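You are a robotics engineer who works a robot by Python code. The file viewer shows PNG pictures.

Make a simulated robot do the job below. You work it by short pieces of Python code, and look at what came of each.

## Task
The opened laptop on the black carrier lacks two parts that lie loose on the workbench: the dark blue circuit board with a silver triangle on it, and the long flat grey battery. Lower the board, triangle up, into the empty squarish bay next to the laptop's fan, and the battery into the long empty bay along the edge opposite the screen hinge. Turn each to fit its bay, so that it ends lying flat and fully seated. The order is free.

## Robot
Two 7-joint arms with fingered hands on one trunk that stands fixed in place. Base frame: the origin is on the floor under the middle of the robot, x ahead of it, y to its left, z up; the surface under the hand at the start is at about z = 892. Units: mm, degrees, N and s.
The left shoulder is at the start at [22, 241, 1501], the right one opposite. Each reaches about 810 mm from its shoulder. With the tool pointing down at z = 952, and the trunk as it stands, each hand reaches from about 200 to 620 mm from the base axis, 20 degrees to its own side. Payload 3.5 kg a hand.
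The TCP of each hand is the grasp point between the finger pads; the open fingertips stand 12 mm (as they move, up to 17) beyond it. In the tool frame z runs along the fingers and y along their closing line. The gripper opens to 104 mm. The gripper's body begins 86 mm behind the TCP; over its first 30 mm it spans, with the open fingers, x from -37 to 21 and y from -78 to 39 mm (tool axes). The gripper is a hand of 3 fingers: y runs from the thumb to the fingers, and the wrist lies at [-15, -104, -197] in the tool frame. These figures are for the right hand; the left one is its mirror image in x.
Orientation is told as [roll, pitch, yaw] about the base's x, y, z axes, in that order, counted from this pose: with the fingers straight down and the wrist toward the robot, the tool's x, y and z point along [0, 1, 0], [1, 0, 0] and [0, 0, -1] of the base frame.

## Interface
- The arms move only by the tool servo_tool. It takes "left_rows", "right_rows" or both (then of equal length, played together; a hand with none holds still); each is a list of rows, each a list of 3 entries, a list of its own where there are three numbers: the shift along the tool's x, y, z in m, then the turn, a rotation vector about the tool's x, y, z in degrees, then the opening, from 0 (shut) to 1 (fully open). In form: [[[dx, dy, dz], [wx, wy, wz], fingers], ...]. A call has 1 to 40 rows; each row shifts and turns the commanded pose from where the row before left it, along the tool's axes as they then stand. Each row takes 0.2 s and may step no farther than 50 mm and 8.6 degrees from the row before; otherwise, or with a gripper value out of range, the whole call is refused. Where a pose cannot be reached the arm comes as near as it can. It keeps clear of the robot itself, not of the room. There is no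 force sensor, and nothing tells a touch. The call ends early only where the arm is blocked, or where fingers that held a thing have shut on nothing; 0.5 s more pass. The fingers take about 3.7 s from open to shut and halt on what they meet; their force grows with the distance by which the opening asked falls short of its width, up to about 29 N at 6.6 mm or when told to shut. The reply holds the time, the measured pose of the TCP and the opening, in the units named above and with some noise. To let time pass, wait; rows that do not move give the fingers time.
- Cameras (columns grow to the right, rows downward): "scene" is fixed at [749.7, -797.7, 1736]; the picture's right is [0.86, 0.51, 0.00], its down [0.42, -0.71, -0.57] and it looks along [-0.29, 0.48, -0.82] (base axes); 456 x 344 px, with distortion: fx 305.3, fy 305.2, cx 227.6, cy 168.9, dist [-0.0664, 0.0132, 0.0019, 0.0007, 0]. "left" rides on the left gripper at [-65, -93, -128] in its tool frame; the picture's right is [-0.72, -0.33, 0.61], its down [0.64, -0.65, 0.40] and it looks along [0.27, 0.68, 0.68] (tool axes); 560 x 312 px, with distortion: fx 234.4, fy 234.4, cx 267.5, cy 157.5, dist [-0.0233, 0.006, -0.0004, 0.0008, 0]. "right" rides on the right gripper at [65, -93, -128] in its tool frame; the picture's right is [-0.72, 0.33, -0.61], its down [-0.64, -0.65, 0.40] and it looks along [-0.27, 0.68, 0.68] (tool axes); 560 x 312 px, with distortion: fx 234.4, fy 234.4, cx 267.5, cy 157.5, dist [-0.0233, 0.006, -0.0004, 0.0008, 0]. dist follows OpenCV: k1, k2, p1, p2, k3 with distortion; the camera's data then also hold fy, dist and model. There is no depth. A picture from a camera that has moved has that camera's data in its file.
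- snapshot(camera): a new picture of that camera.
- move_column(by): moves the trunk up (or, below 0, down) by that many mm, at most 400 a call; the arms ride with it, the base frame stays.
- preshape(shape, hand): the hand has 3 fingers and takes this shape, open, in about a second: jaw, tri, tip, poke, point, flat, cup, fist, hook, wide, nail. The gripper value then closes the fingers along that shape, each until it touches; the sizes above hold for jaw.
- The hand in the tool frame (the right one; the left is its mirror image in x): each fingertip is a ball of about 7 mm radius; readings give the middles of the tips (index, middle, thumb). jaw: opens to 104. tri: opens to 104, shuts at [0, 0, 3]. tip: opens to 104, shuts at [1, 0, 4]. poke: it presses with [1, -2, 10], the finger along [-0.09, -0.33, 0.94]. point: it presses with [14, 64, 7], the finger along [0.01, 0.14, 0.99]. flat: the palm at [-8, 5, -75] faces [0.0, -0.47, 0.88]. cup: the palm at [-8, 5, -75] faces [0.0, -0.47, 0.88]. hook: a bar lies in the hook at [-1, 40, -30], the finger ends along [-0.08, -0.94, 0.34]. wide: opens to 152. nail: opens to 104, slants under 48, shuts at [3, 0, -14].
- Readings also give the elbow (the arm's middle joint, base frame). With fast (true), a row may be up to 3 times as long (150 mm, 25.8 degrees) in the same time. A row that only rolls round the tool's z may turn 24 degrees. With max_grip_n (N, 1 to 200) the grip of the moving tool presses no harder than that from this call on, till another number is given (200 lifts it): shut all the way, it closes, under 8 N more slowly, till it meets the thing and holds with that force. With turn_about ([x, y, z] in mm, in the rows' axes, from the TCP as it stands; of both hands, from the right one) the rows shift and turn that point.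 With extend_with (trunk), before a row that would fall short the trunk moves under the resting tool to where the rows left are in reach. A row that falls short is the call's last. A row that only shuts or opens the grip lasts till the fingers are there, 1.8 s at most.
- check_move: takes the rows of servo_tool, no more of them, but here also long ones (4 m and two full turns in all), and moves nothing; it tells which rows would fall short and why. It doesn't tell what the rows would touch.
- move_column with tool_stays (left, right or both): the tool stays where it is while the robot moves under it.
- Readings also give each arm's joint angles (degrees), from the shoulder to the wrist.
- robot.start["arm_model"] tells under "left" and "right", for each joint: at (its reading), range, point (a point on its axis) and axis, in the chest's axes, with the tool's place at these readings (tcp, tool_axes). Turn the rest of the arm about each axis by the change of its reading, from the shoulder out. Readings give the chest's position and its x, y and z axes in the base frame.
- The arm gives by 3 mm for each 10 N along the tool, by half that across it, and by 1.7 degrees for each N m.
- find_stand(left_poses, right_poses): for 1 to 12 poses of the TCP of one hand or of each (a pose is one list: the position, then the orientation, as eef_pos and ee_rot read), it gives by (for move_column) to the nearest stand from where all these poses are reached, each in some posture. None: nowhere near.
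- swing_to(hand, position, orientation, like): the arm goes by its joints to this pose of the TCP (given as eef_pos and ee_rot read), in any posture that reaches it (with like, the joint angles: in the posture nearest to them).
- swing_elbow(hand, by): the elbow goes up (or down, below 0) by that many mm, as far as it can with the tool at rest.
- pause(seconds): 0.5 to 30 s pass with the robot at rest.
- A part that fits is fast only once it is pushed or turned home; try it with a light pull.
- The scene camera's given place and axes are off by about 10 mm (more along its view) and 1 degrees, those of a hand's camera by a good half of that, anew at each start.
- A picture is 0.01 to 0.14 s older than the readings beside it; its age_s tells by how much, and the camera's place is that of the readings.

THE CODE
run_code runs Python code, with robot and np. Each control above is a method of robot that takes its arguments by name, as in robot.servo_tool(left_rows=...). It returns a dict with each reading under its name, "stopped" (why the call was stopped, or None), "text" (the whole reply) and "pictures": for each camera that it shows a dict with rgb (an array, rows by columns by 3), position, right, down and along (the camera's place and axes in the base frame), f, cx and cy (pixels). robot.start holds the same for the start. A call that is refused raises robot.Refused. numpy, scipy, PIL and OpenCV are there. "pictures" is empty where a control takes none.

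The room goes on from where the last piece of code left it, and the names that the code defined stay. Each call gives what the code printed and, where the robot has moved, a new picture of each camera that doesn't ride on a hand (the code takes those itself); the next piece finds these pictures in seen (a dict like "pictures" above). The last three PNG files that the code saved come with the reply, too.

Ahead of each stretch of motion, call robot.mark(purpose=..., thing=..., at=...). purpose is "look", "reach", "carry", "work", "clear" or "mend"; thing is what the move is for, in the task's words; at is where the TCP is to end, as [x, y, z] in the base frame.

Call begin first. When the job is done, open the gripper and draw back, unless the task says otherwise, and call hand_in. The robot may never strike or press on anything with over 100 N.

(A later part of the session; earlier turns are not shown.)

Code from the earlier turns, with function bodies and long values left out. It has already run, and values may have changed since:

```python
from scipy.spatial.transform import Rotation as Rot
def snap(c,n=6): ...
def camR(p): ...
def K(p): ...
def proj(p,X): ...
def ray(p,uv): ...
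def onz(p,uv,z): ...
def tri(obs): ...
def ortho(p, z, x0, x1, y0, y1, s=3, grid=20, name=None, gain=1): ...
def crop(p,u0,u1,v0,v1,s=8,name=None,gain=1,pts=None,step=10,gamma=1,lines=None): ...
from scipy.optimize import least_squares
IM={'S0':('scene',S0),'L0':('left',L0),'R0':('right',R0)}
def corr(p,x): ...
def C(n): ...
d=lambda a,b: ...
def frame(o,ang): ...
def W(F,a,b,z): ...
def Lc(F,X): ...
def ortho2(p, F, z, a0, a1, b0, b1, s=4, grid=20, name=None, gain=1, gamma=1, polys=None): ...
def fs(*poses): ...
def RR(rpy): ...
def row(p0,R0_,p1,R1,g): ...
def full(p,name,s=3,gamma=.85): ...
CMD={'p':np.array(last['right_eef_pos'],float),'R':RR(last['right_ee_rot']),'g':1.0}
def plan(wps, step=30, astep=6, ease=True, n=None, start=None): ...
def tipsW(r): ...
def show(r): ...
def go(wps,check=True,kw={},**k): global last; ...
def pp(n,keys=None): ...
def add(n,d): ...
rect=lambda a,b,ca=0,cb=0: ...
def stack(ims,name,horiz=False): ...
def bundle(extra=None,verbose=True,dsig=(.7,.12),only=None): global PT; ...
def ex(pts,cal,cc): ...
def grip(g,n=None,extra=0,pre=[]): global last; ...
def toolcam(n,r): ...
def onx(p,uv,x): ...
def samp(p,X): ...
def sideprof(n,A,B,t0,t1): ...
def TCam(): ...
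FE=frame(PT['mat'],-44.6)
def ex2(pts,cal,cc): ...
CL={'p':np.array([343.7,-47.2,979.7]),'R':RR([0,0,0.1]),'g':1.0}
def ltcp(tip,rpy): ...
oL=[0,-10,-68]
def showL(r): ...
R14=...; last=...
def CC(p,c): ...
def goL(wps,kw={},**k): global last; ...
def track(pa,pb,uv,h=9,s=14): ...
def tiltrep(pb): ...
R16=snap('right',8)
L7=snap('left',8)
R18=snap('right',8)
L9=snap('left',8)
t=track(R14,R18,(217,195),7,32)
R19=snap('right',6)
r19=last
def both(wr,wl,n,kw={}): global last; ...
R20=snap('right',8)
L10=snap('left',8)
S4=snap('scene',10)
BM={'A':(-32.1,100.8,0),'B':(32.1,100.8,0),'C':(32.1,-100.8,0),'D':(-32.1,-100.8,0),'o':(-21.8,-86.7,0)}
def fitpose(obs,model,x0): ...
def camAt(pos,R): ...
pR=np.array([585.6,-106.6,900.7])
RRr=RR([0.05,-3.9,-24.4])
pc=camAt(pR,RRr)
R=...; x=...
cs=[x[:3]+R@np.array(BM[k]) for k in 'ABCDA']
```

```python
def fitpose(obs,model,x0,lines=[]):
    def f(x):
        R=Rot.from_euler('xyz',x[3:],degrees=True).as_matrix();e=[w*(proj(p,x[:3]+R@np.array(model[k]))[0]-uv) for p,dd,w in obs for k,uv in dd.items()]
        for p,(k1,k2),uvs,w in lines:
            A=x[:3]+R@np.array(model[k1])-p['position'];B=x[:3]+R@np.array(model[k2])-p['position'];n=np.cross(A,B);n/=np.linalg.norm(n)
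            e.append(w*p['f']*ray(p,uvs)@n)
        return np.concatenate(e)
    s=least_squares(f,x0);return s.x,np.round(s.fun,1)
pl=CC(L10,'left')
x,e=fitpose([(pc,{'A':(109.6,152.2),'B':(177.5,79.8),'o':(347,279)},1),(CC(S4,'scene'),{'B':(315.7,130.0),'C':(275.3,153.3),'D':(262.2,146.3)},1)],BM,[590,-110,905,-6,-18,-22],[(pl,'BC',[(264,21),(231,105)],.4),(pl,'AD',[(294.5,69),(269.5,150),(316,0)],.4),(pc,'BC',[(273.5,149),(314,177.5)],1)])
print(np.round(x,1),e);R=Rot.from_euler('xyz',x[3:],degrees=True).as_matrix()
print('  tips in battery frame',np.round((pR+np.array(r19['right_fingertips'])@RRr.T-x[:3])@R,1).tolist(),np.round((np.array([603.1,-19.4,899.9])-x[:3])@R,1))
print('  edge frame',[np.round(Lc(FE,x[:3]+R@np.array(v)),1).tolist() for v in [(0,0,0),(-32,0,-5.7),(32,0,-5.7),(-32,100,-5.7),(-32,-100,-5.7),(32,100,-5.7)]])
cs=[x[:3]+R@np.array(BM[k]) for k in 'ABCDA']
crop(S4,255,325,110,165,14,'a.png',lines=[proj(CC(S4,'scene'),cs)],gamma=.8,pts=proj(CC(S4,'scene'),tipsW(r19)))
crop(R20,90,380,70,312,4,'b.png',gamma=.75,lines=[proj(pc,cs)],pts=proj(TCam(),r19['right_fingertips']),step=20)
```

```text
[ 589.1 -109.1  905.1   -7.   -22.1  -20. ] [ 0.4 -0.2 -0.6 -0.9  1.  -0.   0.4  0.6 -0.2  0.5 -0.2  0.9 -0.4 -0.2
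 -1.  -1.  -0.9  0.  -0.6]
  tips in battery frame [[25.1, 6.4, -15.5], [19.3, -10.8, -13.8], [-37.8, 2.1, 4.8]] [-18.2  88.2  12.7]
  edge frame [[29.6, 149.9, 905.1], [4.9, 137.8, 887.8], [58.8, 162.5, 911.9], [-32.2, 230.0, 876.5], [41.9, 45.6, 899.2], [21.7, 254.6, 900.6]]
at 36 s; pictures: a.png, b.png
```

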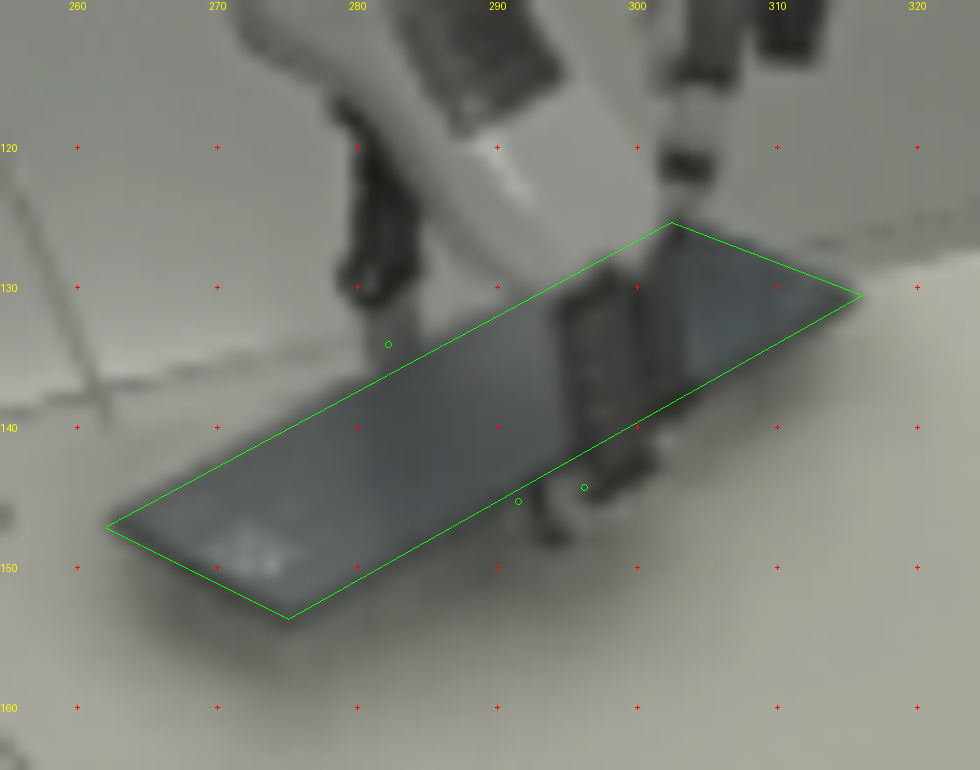

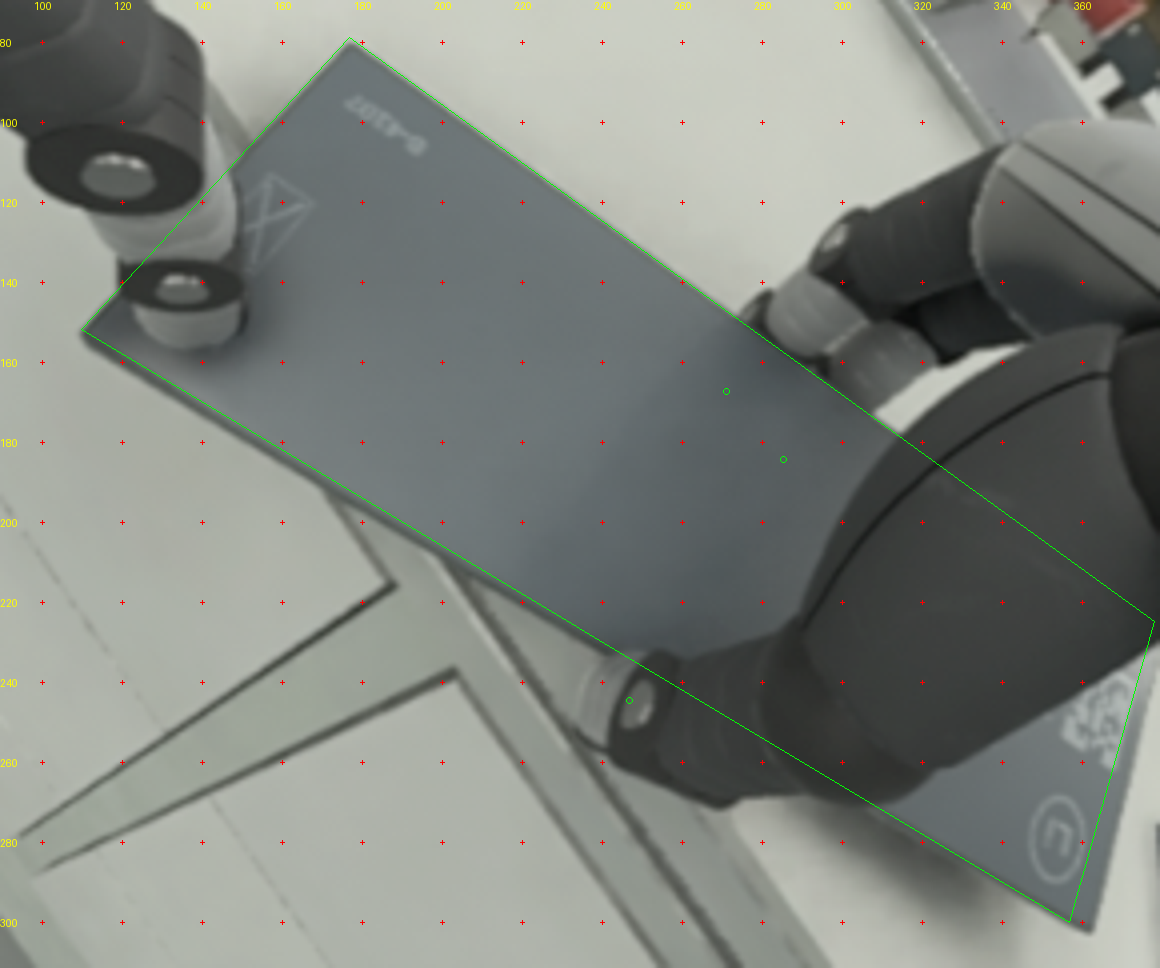

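```python
robot.mark(purpose='mend',thing='long flat grey battery',at=[586,-107,901])
grip(.69)
R21=snap('right',10);r21=last;L11=snap('left',10);S5=snap('scene',10)
crop(R21,90,380,70,312,4,'a.png',gamma=.75,step=10)
stack([crop(L11,220,350,0,170,6,gamma=.75),crop(S5,255,325,110,165,12,gamma=.8)],'b.png',True)
```

```text
t 37.3 stopped None pos [585.4, -107.4, 900.3] cmd [ 585.9 -106.9  900. ] rot [0.1, -3.8, -24.4] w 72.2
  tips [[6.2, 42.8, 3.6], [-11.1, 45.4, 3.3], [-0.7, -43.6, 3.4]] z [899.6 900.  894. ] q [40.2, 1.0, -38.6, 70.4, -12.6, -78.6, 61.2] elb [241.2, -228.5, 1071.8] chest [22.4, 0.0, 1303.1]
at 37 s; pictures: scene, a.png, b.png
```

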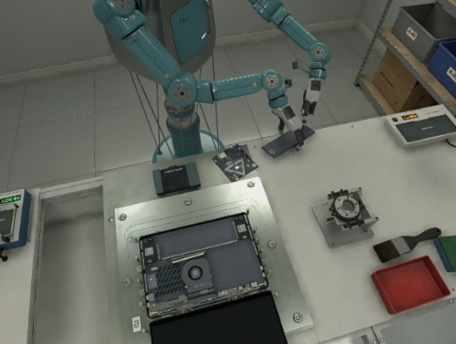

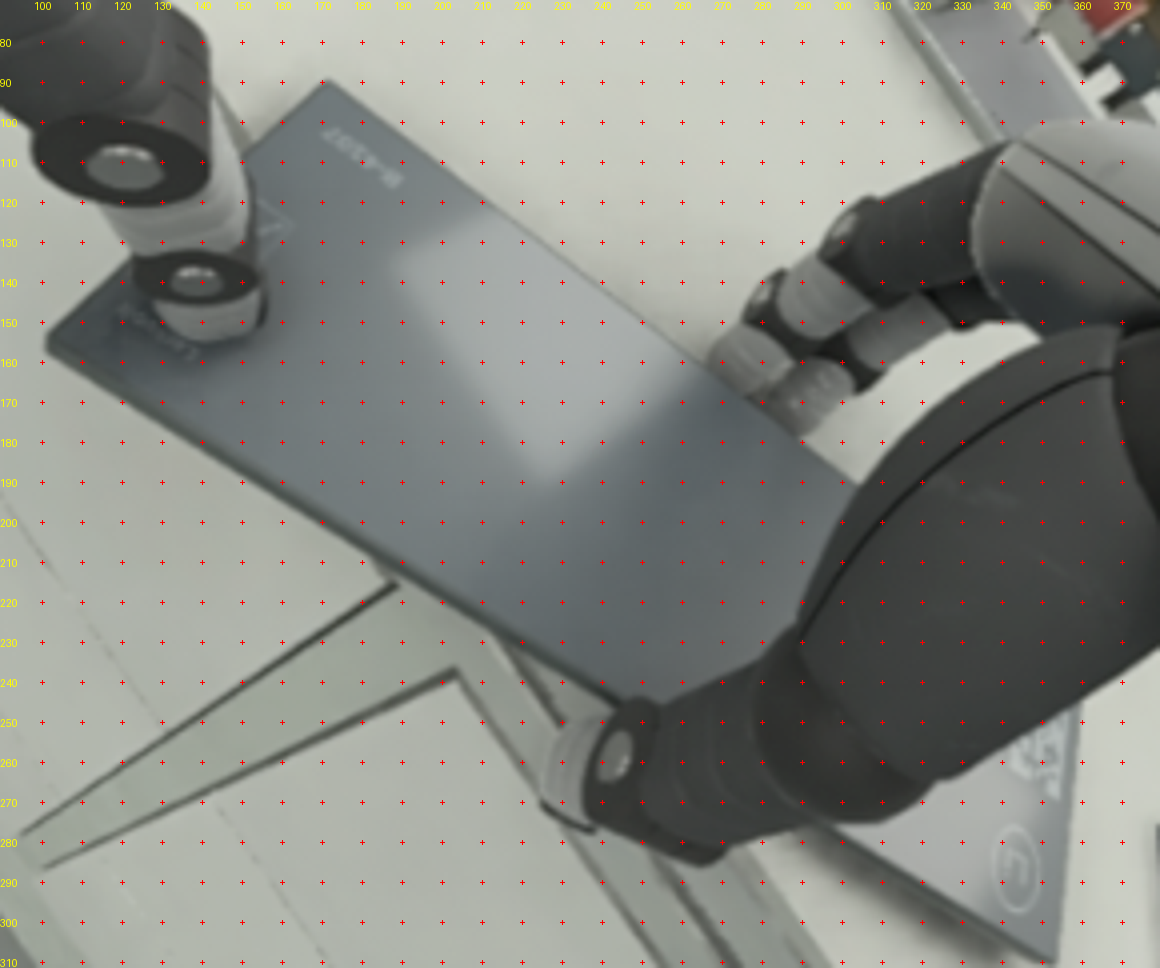

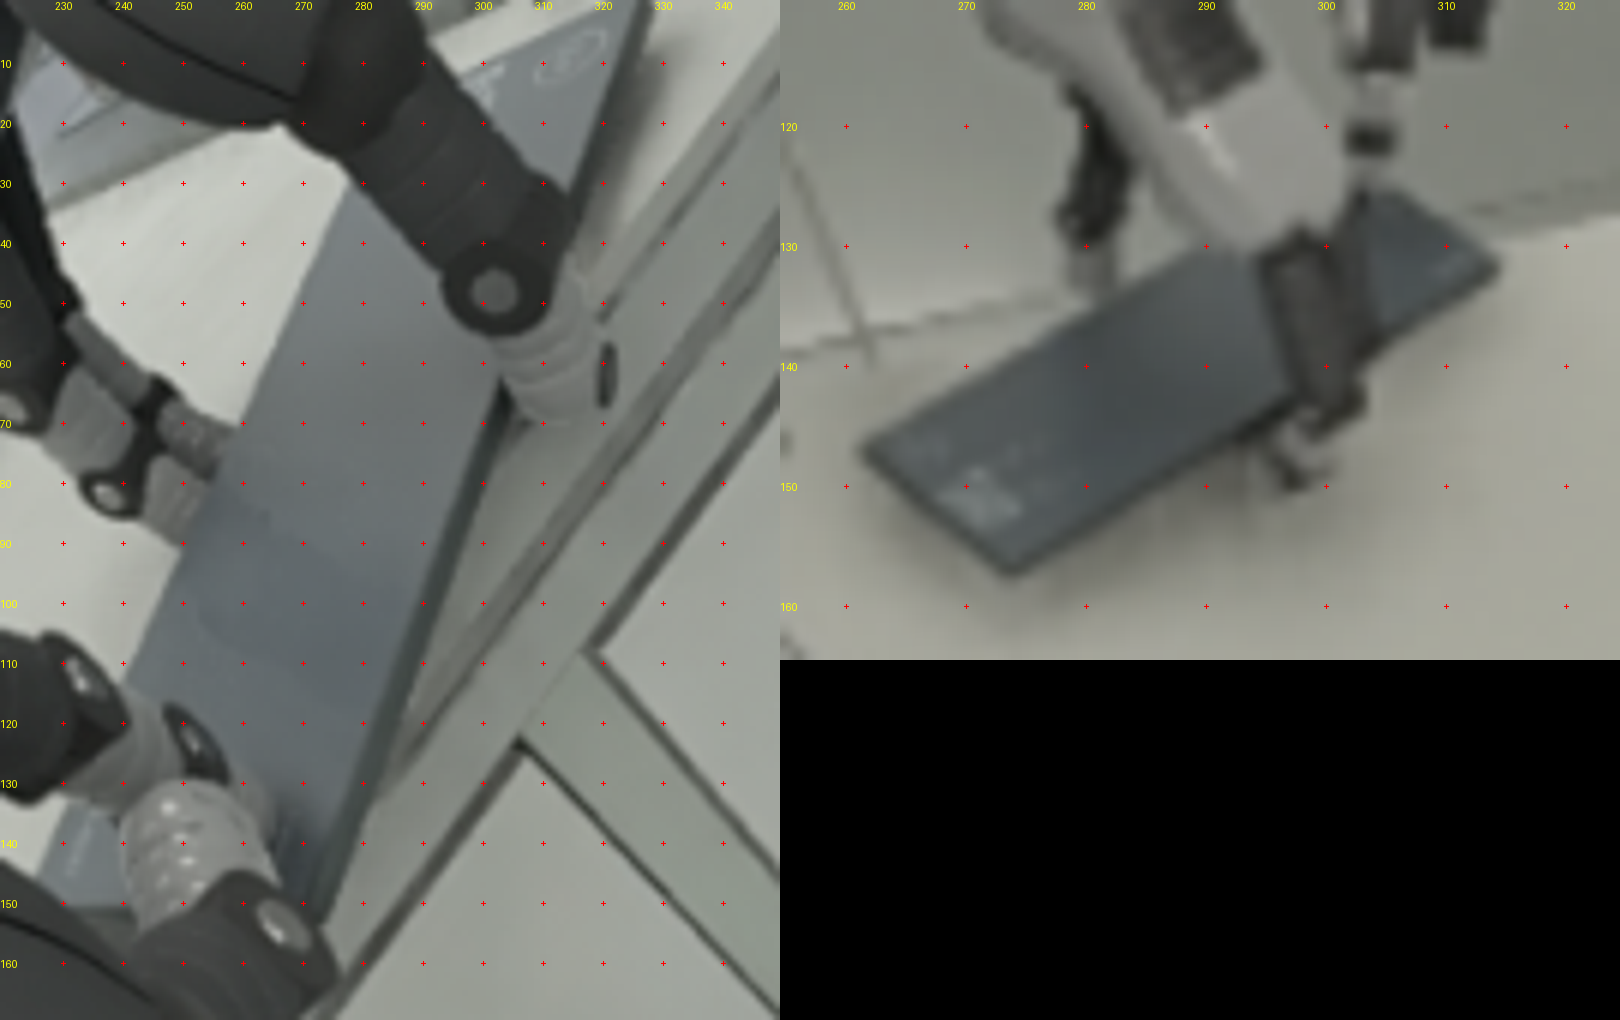

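```python
cn=np.mean([PT['n'+k] for k in 'ABCD'],0);v=PT['nA']+PT['nB']-PT['nC']-PT['nD'];Fn=frame(cn,np.degrees(np.arctan2(v[1],v[0]))-90)
for k,uv in [('o',(312.7,288.2)),('x',(145.3,138.6)),('blue',(260.7,263.2))]:
    q=Lc(Fn,onz(C('R8'),uv,cn[2])[0]);BM[k]=(q[0],q[1],0);print(k,q)
def rep(x,r,pos=None,Rt=None):
    R=Rot.from_euler('xyz',x[3:],degrees=True).as_matrix()
    print('  tips in battery frame',np.round((pos+np.array(r['right_fingertips'])@Rt.T-x[:3])@R,1).tolist())
    print('  edge frame',[np.round(Lc(FE,x[:3]+R@np.array(v)),1).tolist() for v in [(0,0,0),(-32,0,0),(32,0,0)]],'tilt',np.degrees(np.arccos(R[2,2])).round(1))
x,e=fitpose([(pc,{'A':(113,143),'B':(179,91.4),'o':(338.8,289)},1)],BM,[590,-110,897,0,0,-24]);print('flat',np.round(x,1));rep(x,r21,pR,RRr)
pl=CC(L11,'left')
x,e=fitpose([(pc,{'A':(101,153.2),'B':(171.4,88.4),'o':(343.5,286.5),'D':(353.3,309.8)},1),(CC(S5,'scene'),{'B':(314.8,131.0),'C':(273.7,157.0),'D':(261.0,146.4)},1)],BM,[590,-110,905,-3,-8,-22],[(pl,'BC',[(277.5,32),(240,112)],.3),(pl,'AD',[(302,62),(270,151),(325.5,0)],.3),(pc,'BC',[(267,161.5),(304,190.5)],1)])
print(np.round(x,1),e);rep(x,r21,pR,RRr);xB=x
# tilt from the lamp's reflection
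def refl(uv,n): d_=ray(pc,uv)[0];return d_-2*(d_@n)*n
Ld=refl((217.5,195),np.array([0,0,1.]))
for uv in [(268,160),(231.5,186)]:
    n=Ld-ray(pc,uv)[0];n/=np.linalg.norm(n);print(uv,np.degrees(np.arccos(n[2])),np.degrees(np.arctan2(n[1],n[0])))
crop(R21,170,290,110,200,9,'a.png',gamma=1.3,gain=1.3)
```

```text
o [-20.27026998 -86.35702635 896.8543475 ]
x [ -3.52478849  91.98491209 896.8543475 ]
blue [-28.18910604 -28.95173356 896.8543475 ]
flat [ 5.845e+02 -1.111e+02  8.967e+02  3.000e-01  8.000e-01 -2.410e+01]
  tips in battery frame [[42.1, 10.6, 3.9], [44.5, -6.7, 4.5], [-44.1, 4.1, -3.0]]
  edge frame [[27.8, 145.3, 896.7], [-2.2, 134.1, 897.2], [57.7, 156.5, 896.2]] tilt 0.9
[ 583.5 -107.8  900.7   -2.7   -7.3  -21.7] [-0.2 -0.1  0.2 -0.1 -0.3 -0.6  0.4  0.3 -0.3 -0.  -0.3  0.  -0.4  0.2
 -0.1 -0.3 -0.5 -0.2 -0.3 -0.2  0.2]
  tips in battery frame [[44.2, 6.4, -6.1], [46.0, -11.0, -6.7], [-42.2, 3.3, -0.8]]
  edge frame [[24.7, 146.9, 900.7], [-4.5, 134.6, 896.6], [54.0, 159.3, 904.8]] tilt 7.8
(268, 160) 7.352600246572297 134.3376481983957
(231.5, 186) 1.940178442743191 131.7060175321113
at 37 s; pictures: a.png
```

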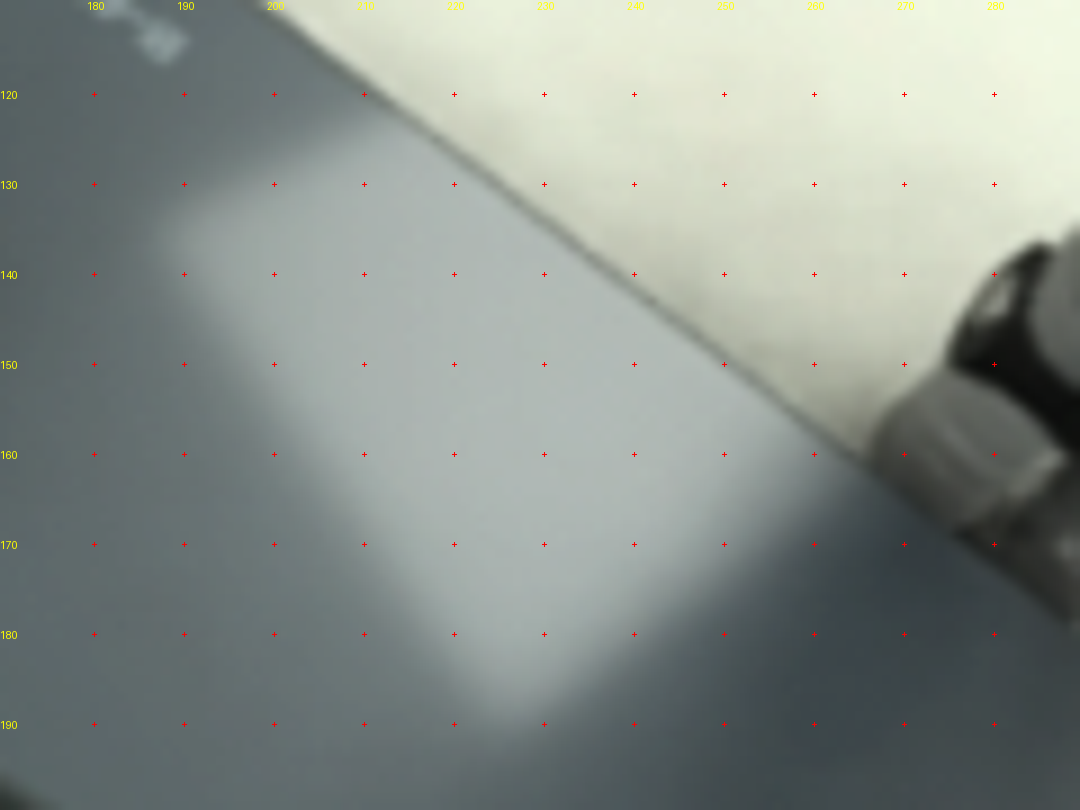

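```python
RB=Rot.from_euler('xyz',xB[3:],degrees=True).as_matrix()
p=xB[:3]+RB@np.array([0.3,1.8,0.4])-[0,0,.3];print(p)
robot.mark(purpose='mend',thing='long flat grey battery',at=[round(float(v)) for v in p])
go([(p,[-2.7,-8.0,-21.7],.69)],n=3)
R22=snap('right',10);r22=last;L12=snap('left',10)
crop(R22,90,380,70,312,4,'a.png',gamma=.75,step=10)
stack([crop(p_,220,350,0,160,6,gamma=.75) for p_ in [L11,L12]],'b.png',True)
o={k:np.array(uv)+track(R21,R22,uv)[:2] for k,uv in {'A':(101,153.2),'B':(171.4,88.4),'o':(343.5,286.5)}.items()};print(o)
for uv in [(237,82),(302,48)]: print(track(L11,L12,uv,6,10))
print(proj(pl,tipsW(r22))-proj(pl,tipsW(r21)),proj(pl,tipsW(r21)+[0,0,1])-proj(pl,tipsW(r21)))
```

```text
[ 584.42432447 -106.22202503  900.74019919]
t 38.3 stopped None pos [584.4, -105.4, 900.9] cmd [ 584.4 -106.2  900.7] rot [-2.8, -7.9, -21.9] w 70.9
  tips [[6.2, 42.8, 3.6], [-10.9, 42.5, 4.1], [-0.7, -43.6, 3.4]] z [902.9 903.2 891.6] q [39.3, 1.4, -41.6, 71.6, -16.4, -78.3, 61.4] elb [236.4, -230.4, 1069.4] chest [22.5, 0.0, 1303.1]
{'A': array([108.  , 139.78]), 'B': array([177.93,  84.62]), 'o': array([338.29, 287.93])}
[-1.21 -1.07  0.99]
[5.43 0.59 0.92]
[[-1.98246641 -0.42146145]
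 [-0.76971341 -0.86621886]
 [ 2.51858546  1.03900145]] [[-0.57141945 -0.5621723 ]
 [-0.5481524  -0.5651847 ]
 [-0.57869417 -0.77091302]]
at 39 s; pictures: scene, a.png, b.png
```

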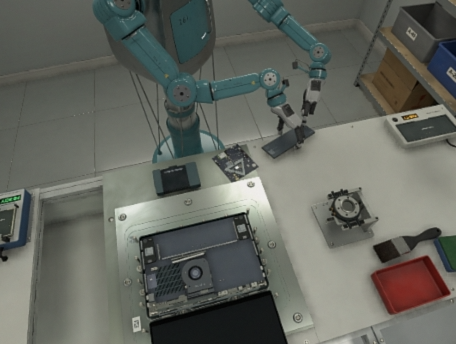

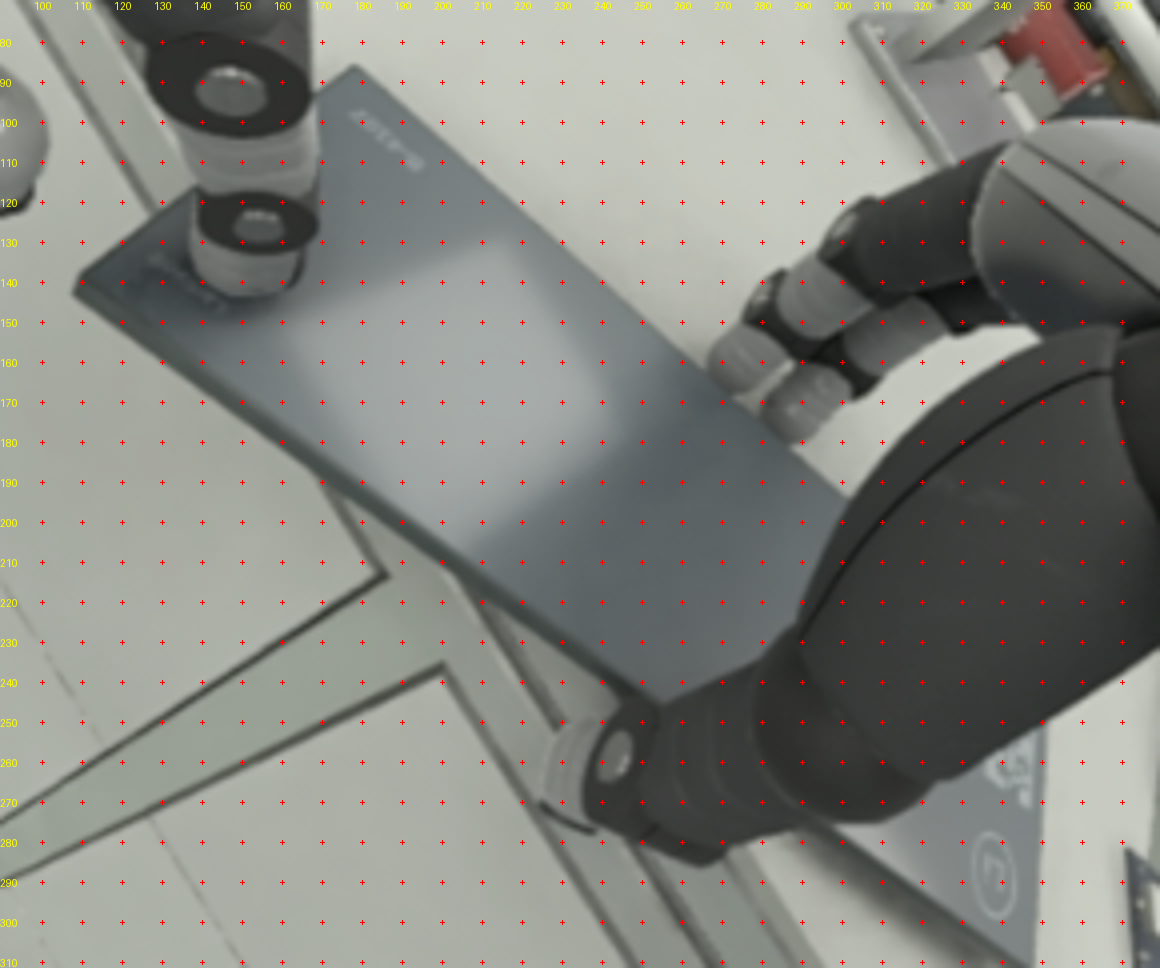

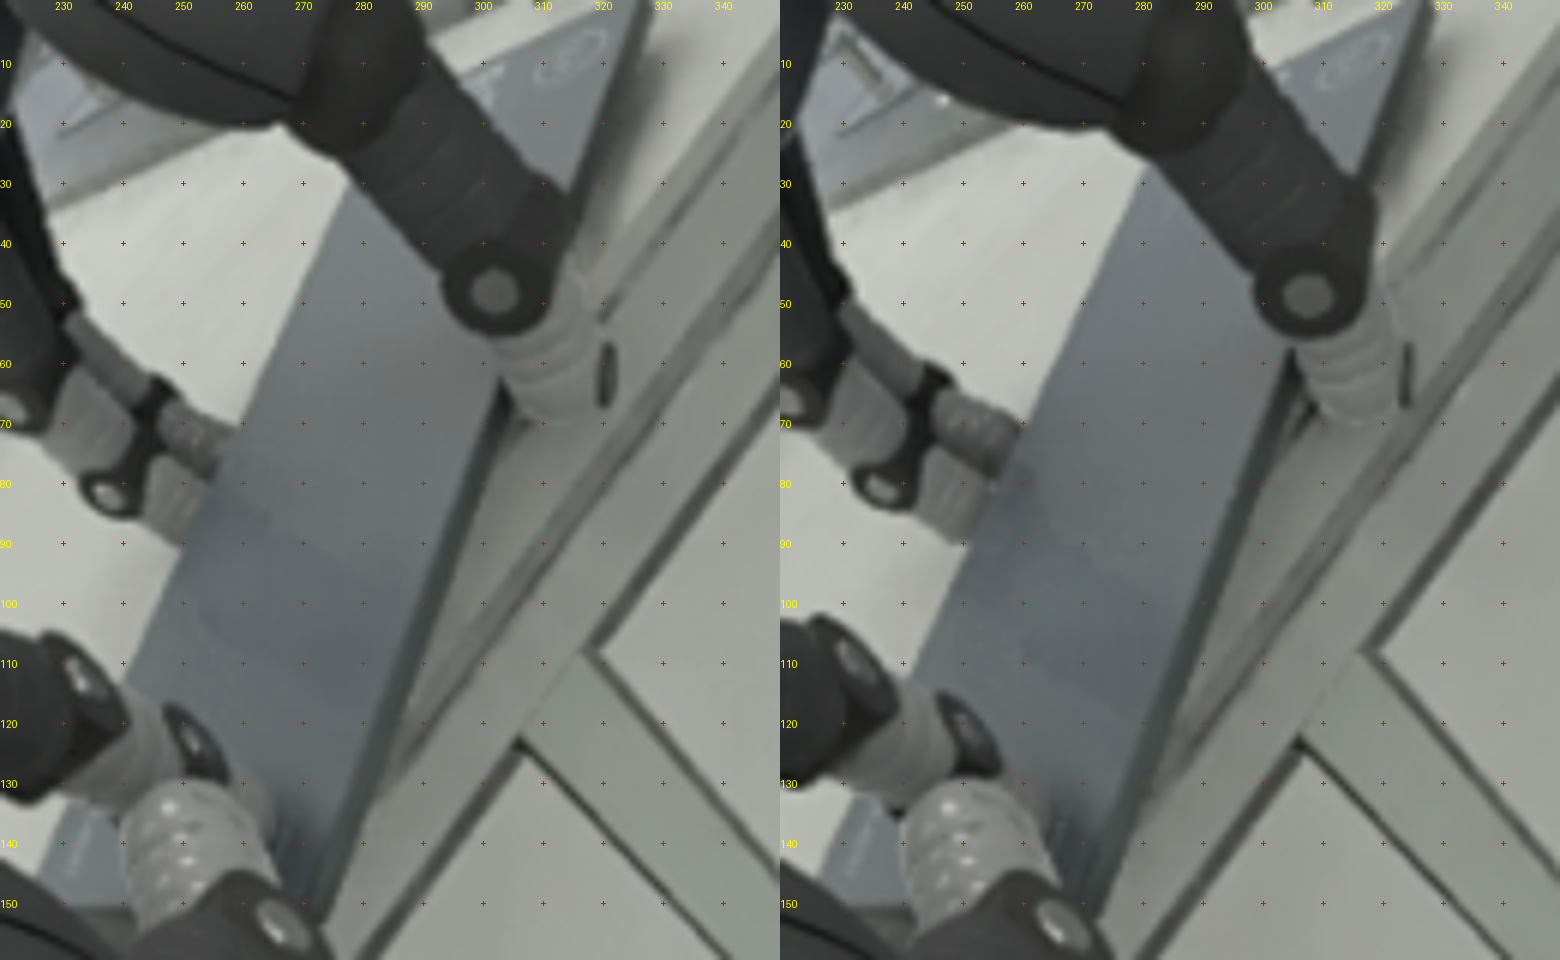

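```python
pR2=np.array([584.4,-105.9,900.9]);RR2=RR([-2.75,-7.9,-21.85]);pc2=camAt(pR2,RR2)
Ld2=refl((184,146),np.array([0,0,1.]))
for L_,uv in [(Ld,(246.5,179)),(Ld2,(215.5,128.5))]:
    n=L_-ray(pc2,uv)[0];n/=np.linalg.norm(n);print(uv,np.degrees(np.arccos(n[2])),np.degrees(np.arctan2(n[1],n[0])))
S6=snap('scene',12)
so={k:np.array(uv)+track(S5,S6,uv,3,3)[:2] for k,uv in {'B':(314.8,131.0),'C':(273.7,157.0),'D':(261.0,146.4)}.items()};print(so)
x,e=fitpose([(pc2,{'A':(108.8,138.6),'B':(177.9,84.6),'o':(338.0,288.0)},1),(CC(S5,'scene'),so,1)],BM,xB,[(pl,'BC',[(281,27.5),(241.3,112)],.3),(pl,'AD',[(302,62),(270,151),(325.7,0)],.3),(pc2,'BC',[(266,162),(302,193.7)],1)])
print(np.round(x,1),e);rep(x,r22,pR2,RR2);xB2=x;print(last['left_fingertips'],r21['left_fingertips'],r19['left_fingertips'])
```

```text
(246.5, 179) 6.282480183214975 134.87318934106196
(215.5, 128.5) 6.311419834739986 137.14363970580752
{'B': array([314.79, 131.03]), 'C': array([273.95, 157.52]), 'D': array([260.98, 146.51])}
[ 584.2 -107.9  899.9   -2.3   -6.   -21.6] [-0.3 -0.1  0.4  0.1  0.2 -0.3 -0.2  0.1 -0.4  0.1 -0.2  0.3 -0.  -0.2
 -0.4  0.  -0.3 -0.  -0. ]
  tips in battery frame [[42.5, 7.8, -1.1], [42.1, -9.3, -1.5], [-43.9, 1.4, -3.7]]
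  edge frame [[25.2, 147.3, 899.9], [-4.1, 134.9, 896.6], [54.6, 159.7, 903.3]] tilt 6.4
[[-13.8, 63.0, 0.5], [10.7, -6.4, -58.4], [-18.6, 31.2, -26.9]] [[-13.8, 63.0, 0.5], [10.7, -6.4, -58.4], [-18.6, 31.2, -26.9]] [[-14.5, 61.0, 0.9], [10.7, -6.4, -58.4], [-18.6, 31.2, -26.9]]
at 39 s; pictures: none, as the robot has not moved
```

```python
rows,end=plan([(CMD['p']+[0.3,0,-.35],[-2.4,-6.9,-21.6],.65)],n=1);CMD.update(end)
grip(.55,7,pre=rows)
R23=snap('right',10);r23=last;L13=snap('left',10)
crop(R23,90,380,70,312,4,'a.png',gamma=.75,step=10)
stack([crop(p_,220,350,0,160,6,gamma=.75) for p_ in [L12,L13]],'b.png',True)
```

```text
t 39.6 stopped None pos [584.6, -105.5, 900.4] cmd [ 584.7 -106.2  900.4] rot [-2.0, -6.9, -21.8] w 61.4
  tips [[6.4, 37.4, 3.5], [-10.7, 38.7, 3.5], [0.3, -39.5, 2.9]] z [901.2 901.9 892.8] q [39.3, 1.6, -40.9, 71.8, -15.1, -77.9, 60.7] elb [235.3, -228.5, 1064.7] chest [22.4, 0.0, 1303.1]
at 40 s; pictures: scene, a.png, b.png
```

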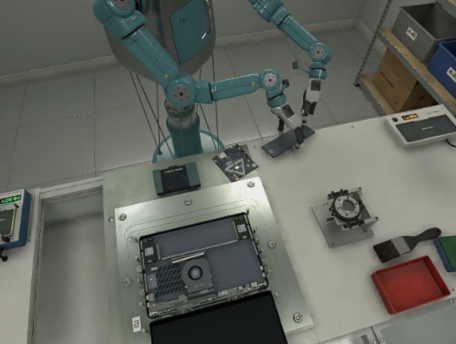

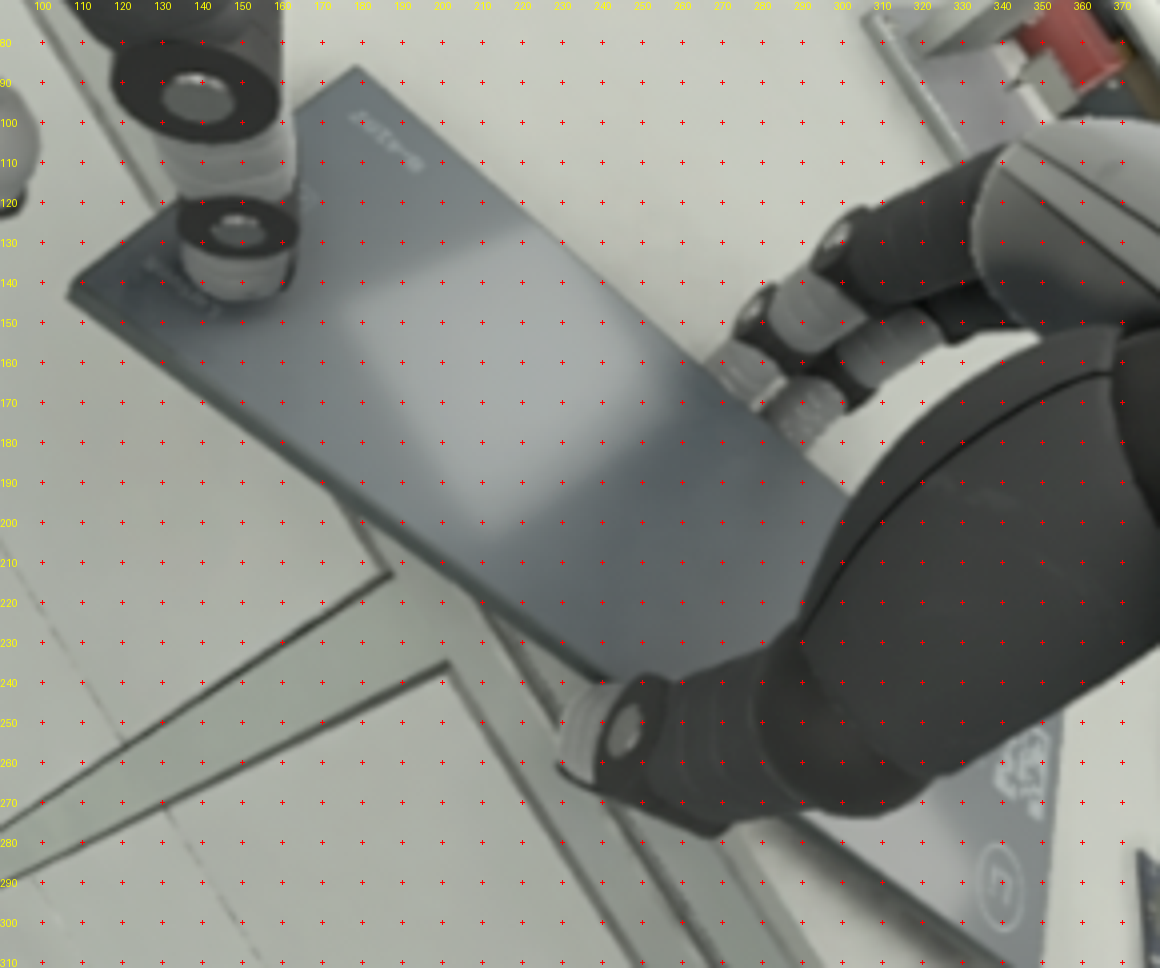

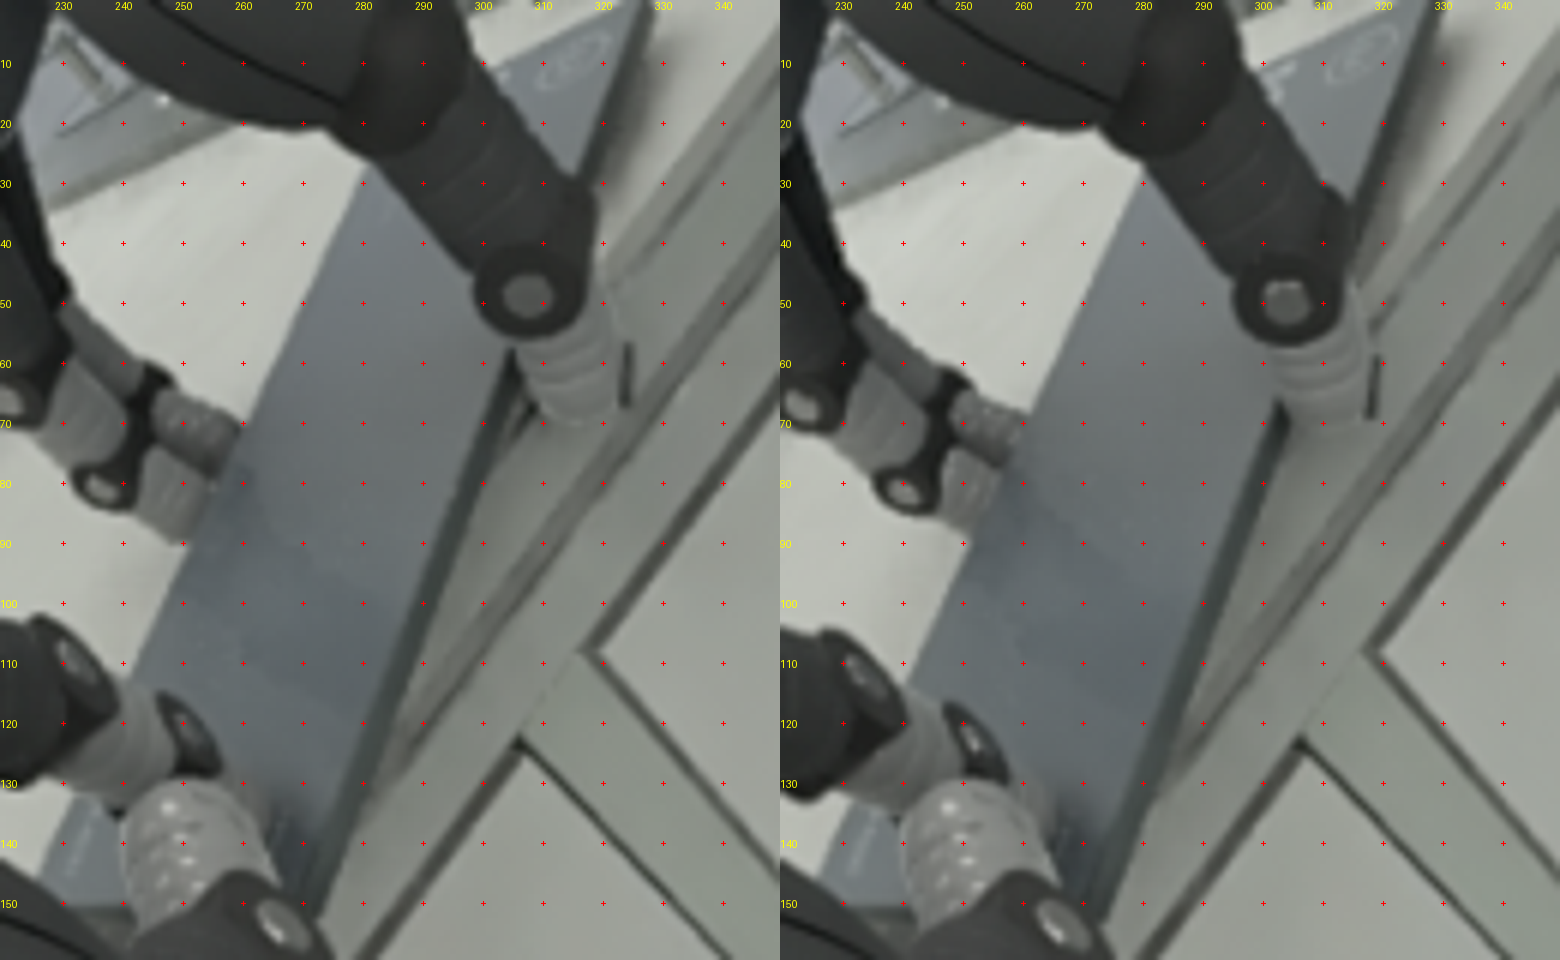

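```python
robot.mark(purpose='carry',thing='long flat grey battery',at=[523,-590,966])
both([(CMD['p']+[1,-1,8],[-1.5,-4.5,-21.6],.55),(CMD['p']+[6,-6,16],[0,0,-22],.55)],[(CL['p']+[-8,18,45],oL,1)],6,kw={'max_grip_n':12})
R24=snap('right',8);r24=last;L14=snap('left',8)
stack([crop(p_,90,360,70,312,3,gamma=.8,step=20) for p_ in [R23,R24]],'a.png',True)
crop(L14,220,380,0,170,6,'b.png',gamma=.75)
for uv in [(108,140),(178,87),(339,291)]: print(track(R23,R24,uv))
```

```text
t 41.3 stopped None pos [590.5, -111.4, 916.3] cmd [ 590.7 -112.2  916.4] rot [0.0, -0.1, -21.9] w 59.1
  tips [[6.4, 37.4, 3.5], [-11.3, 37.7, 4.0], [-0.2, -37.6, 3.4]] z [912.9 912.4 912.8] q [42.7, 1.6, -36.0, 70.8, -7.0, -80.7, 55.0] elb [250.9, -232.8, 1081.1] chest [22.9, -0.1, 1302.6]
  left [583.1, 62.1, 932.9] [584.6  62.3 933.2] [0.3, -9.9, -68.2] tips [[593.4, -0.7, 943.2], [586.7, 81.1, 989.4], [575.4, 30.9, 964.7]] [57.1, 16.7, -52.9, 55.4, 83.7, -54.2, -52.9]
[-0.99  0.53  0.97]
[-0.43  0.25  0.99]
[-0.11 -0.26  0.51]
at 41 s; pictures: scene, a.png, b.png
```

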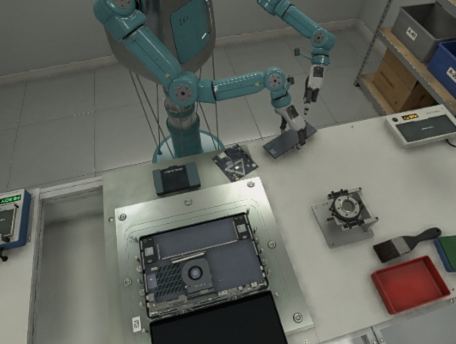

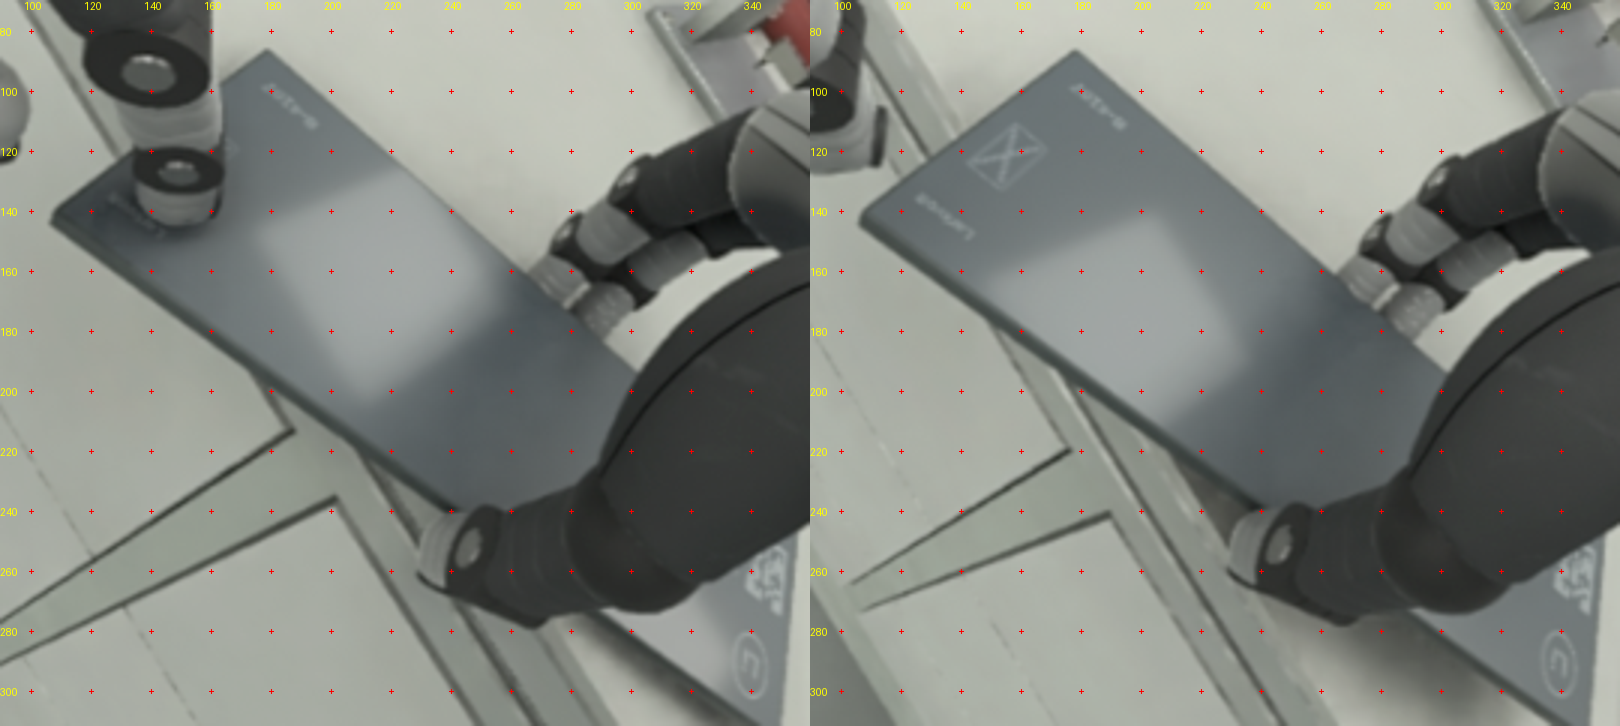

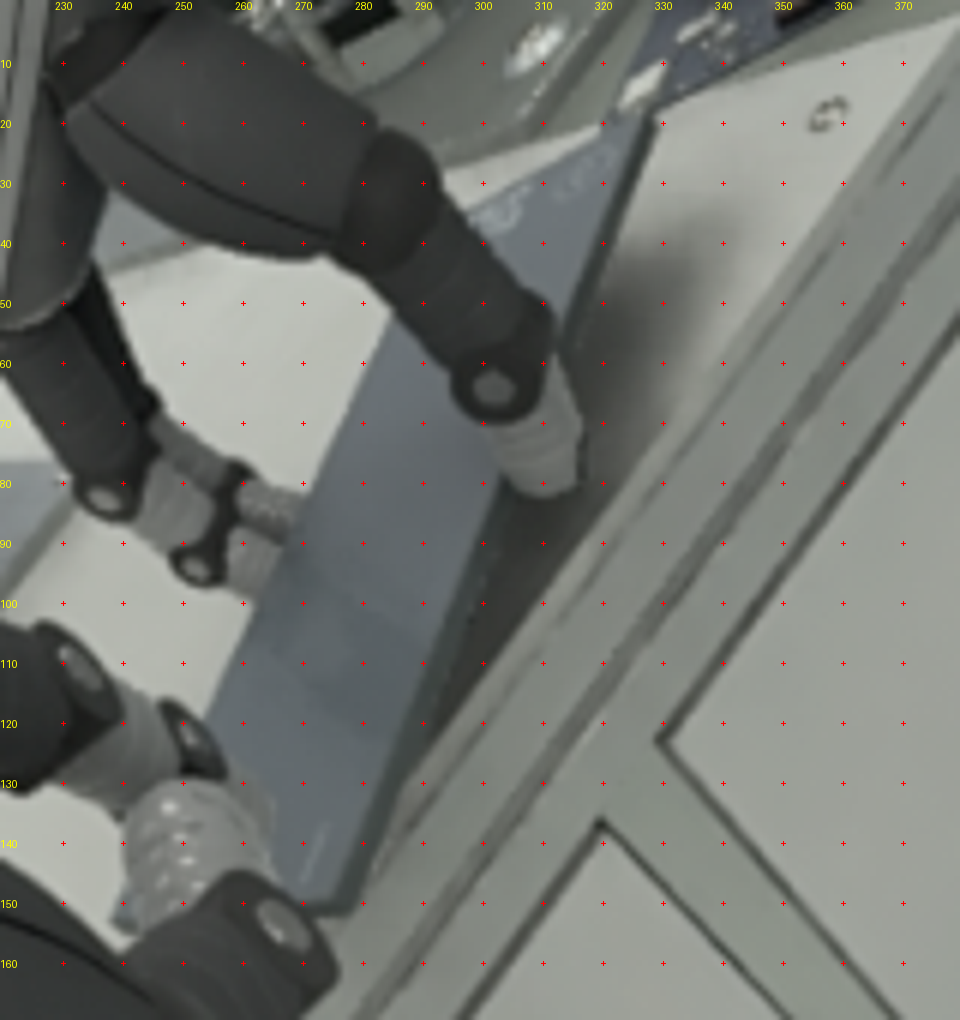

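```python
v=PT['spk1']-PT['spk2'];ang=np.degrees(np.arctan2(v[1],v[0]))-90
FL=frame((PT['spk1']+PT['spk2'])/2,ang);print(ang,W(FL,-6,5,990))
robot.mark(purpose='carry',thing='long flat grey battery',at=[round(float(x)) for x in W(FL,-6,5,968)])
both([([612,-190,965],[0,0,-25],.55),([585,-380,1003],[0,0,-35],.55),(W(FL,-6,5,992),[0,0,ang],.55)],
     [([520,115,965],[0,-10,-62],1),([420,70,985],[0,-10,-50],1)],20)
R25=snap('right',12);r25=last;L15=snap('left',10);S7=snap('scene',12);IM['R25']=('right',R25)
full(R25,'a.png');crop(S7,130,280,190,320,9,'b.png',gamma=.75);full(L15,'c.png')
for uv in [(153,121),(186,103),(339,291)]: print(track(R24,R25,uv))
```

```text
-44.552356790358964 [ 523.72252247 -586.59825345  990.        ]
t 45.6 stopped None pos [525.0, -584.3, 991.7] cmd [ 523.7 -586.6  992. ] rot [0.2, 0.1, -44.5] w 59.1
  tips [[6.4, 37.4, 3.5], [-11.1, 37.5, 3.4], [-0.2, -37.6, 3.4]] z [988.2 988.2 988.4] q [33.7, 45.8, -2.7, 73.4, 21.9, -75.1, 34.0] elb [172.5, -455.5, 1133.1] chest [22.8, -0.3, 1302.8]
  left [418.9, 69.2, 984.8] [420.  70. 985.] [-0.2, -10.1, -50.2] tips [[448.0, 12.7, 995.4], [416.7, 88.9, 1041.1], [421.3, 37.4, 1016.8]] [37.3, 39.7, -52.2, 121.0, 42.6, -58.9, 13.2]
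[ 1.34 -2.04  0.88]
[-6.73  5.8   0.82]
[-2.66  0.12  0.84]
at 46 s; pictures: scene, a.png, b.png, c.png
```

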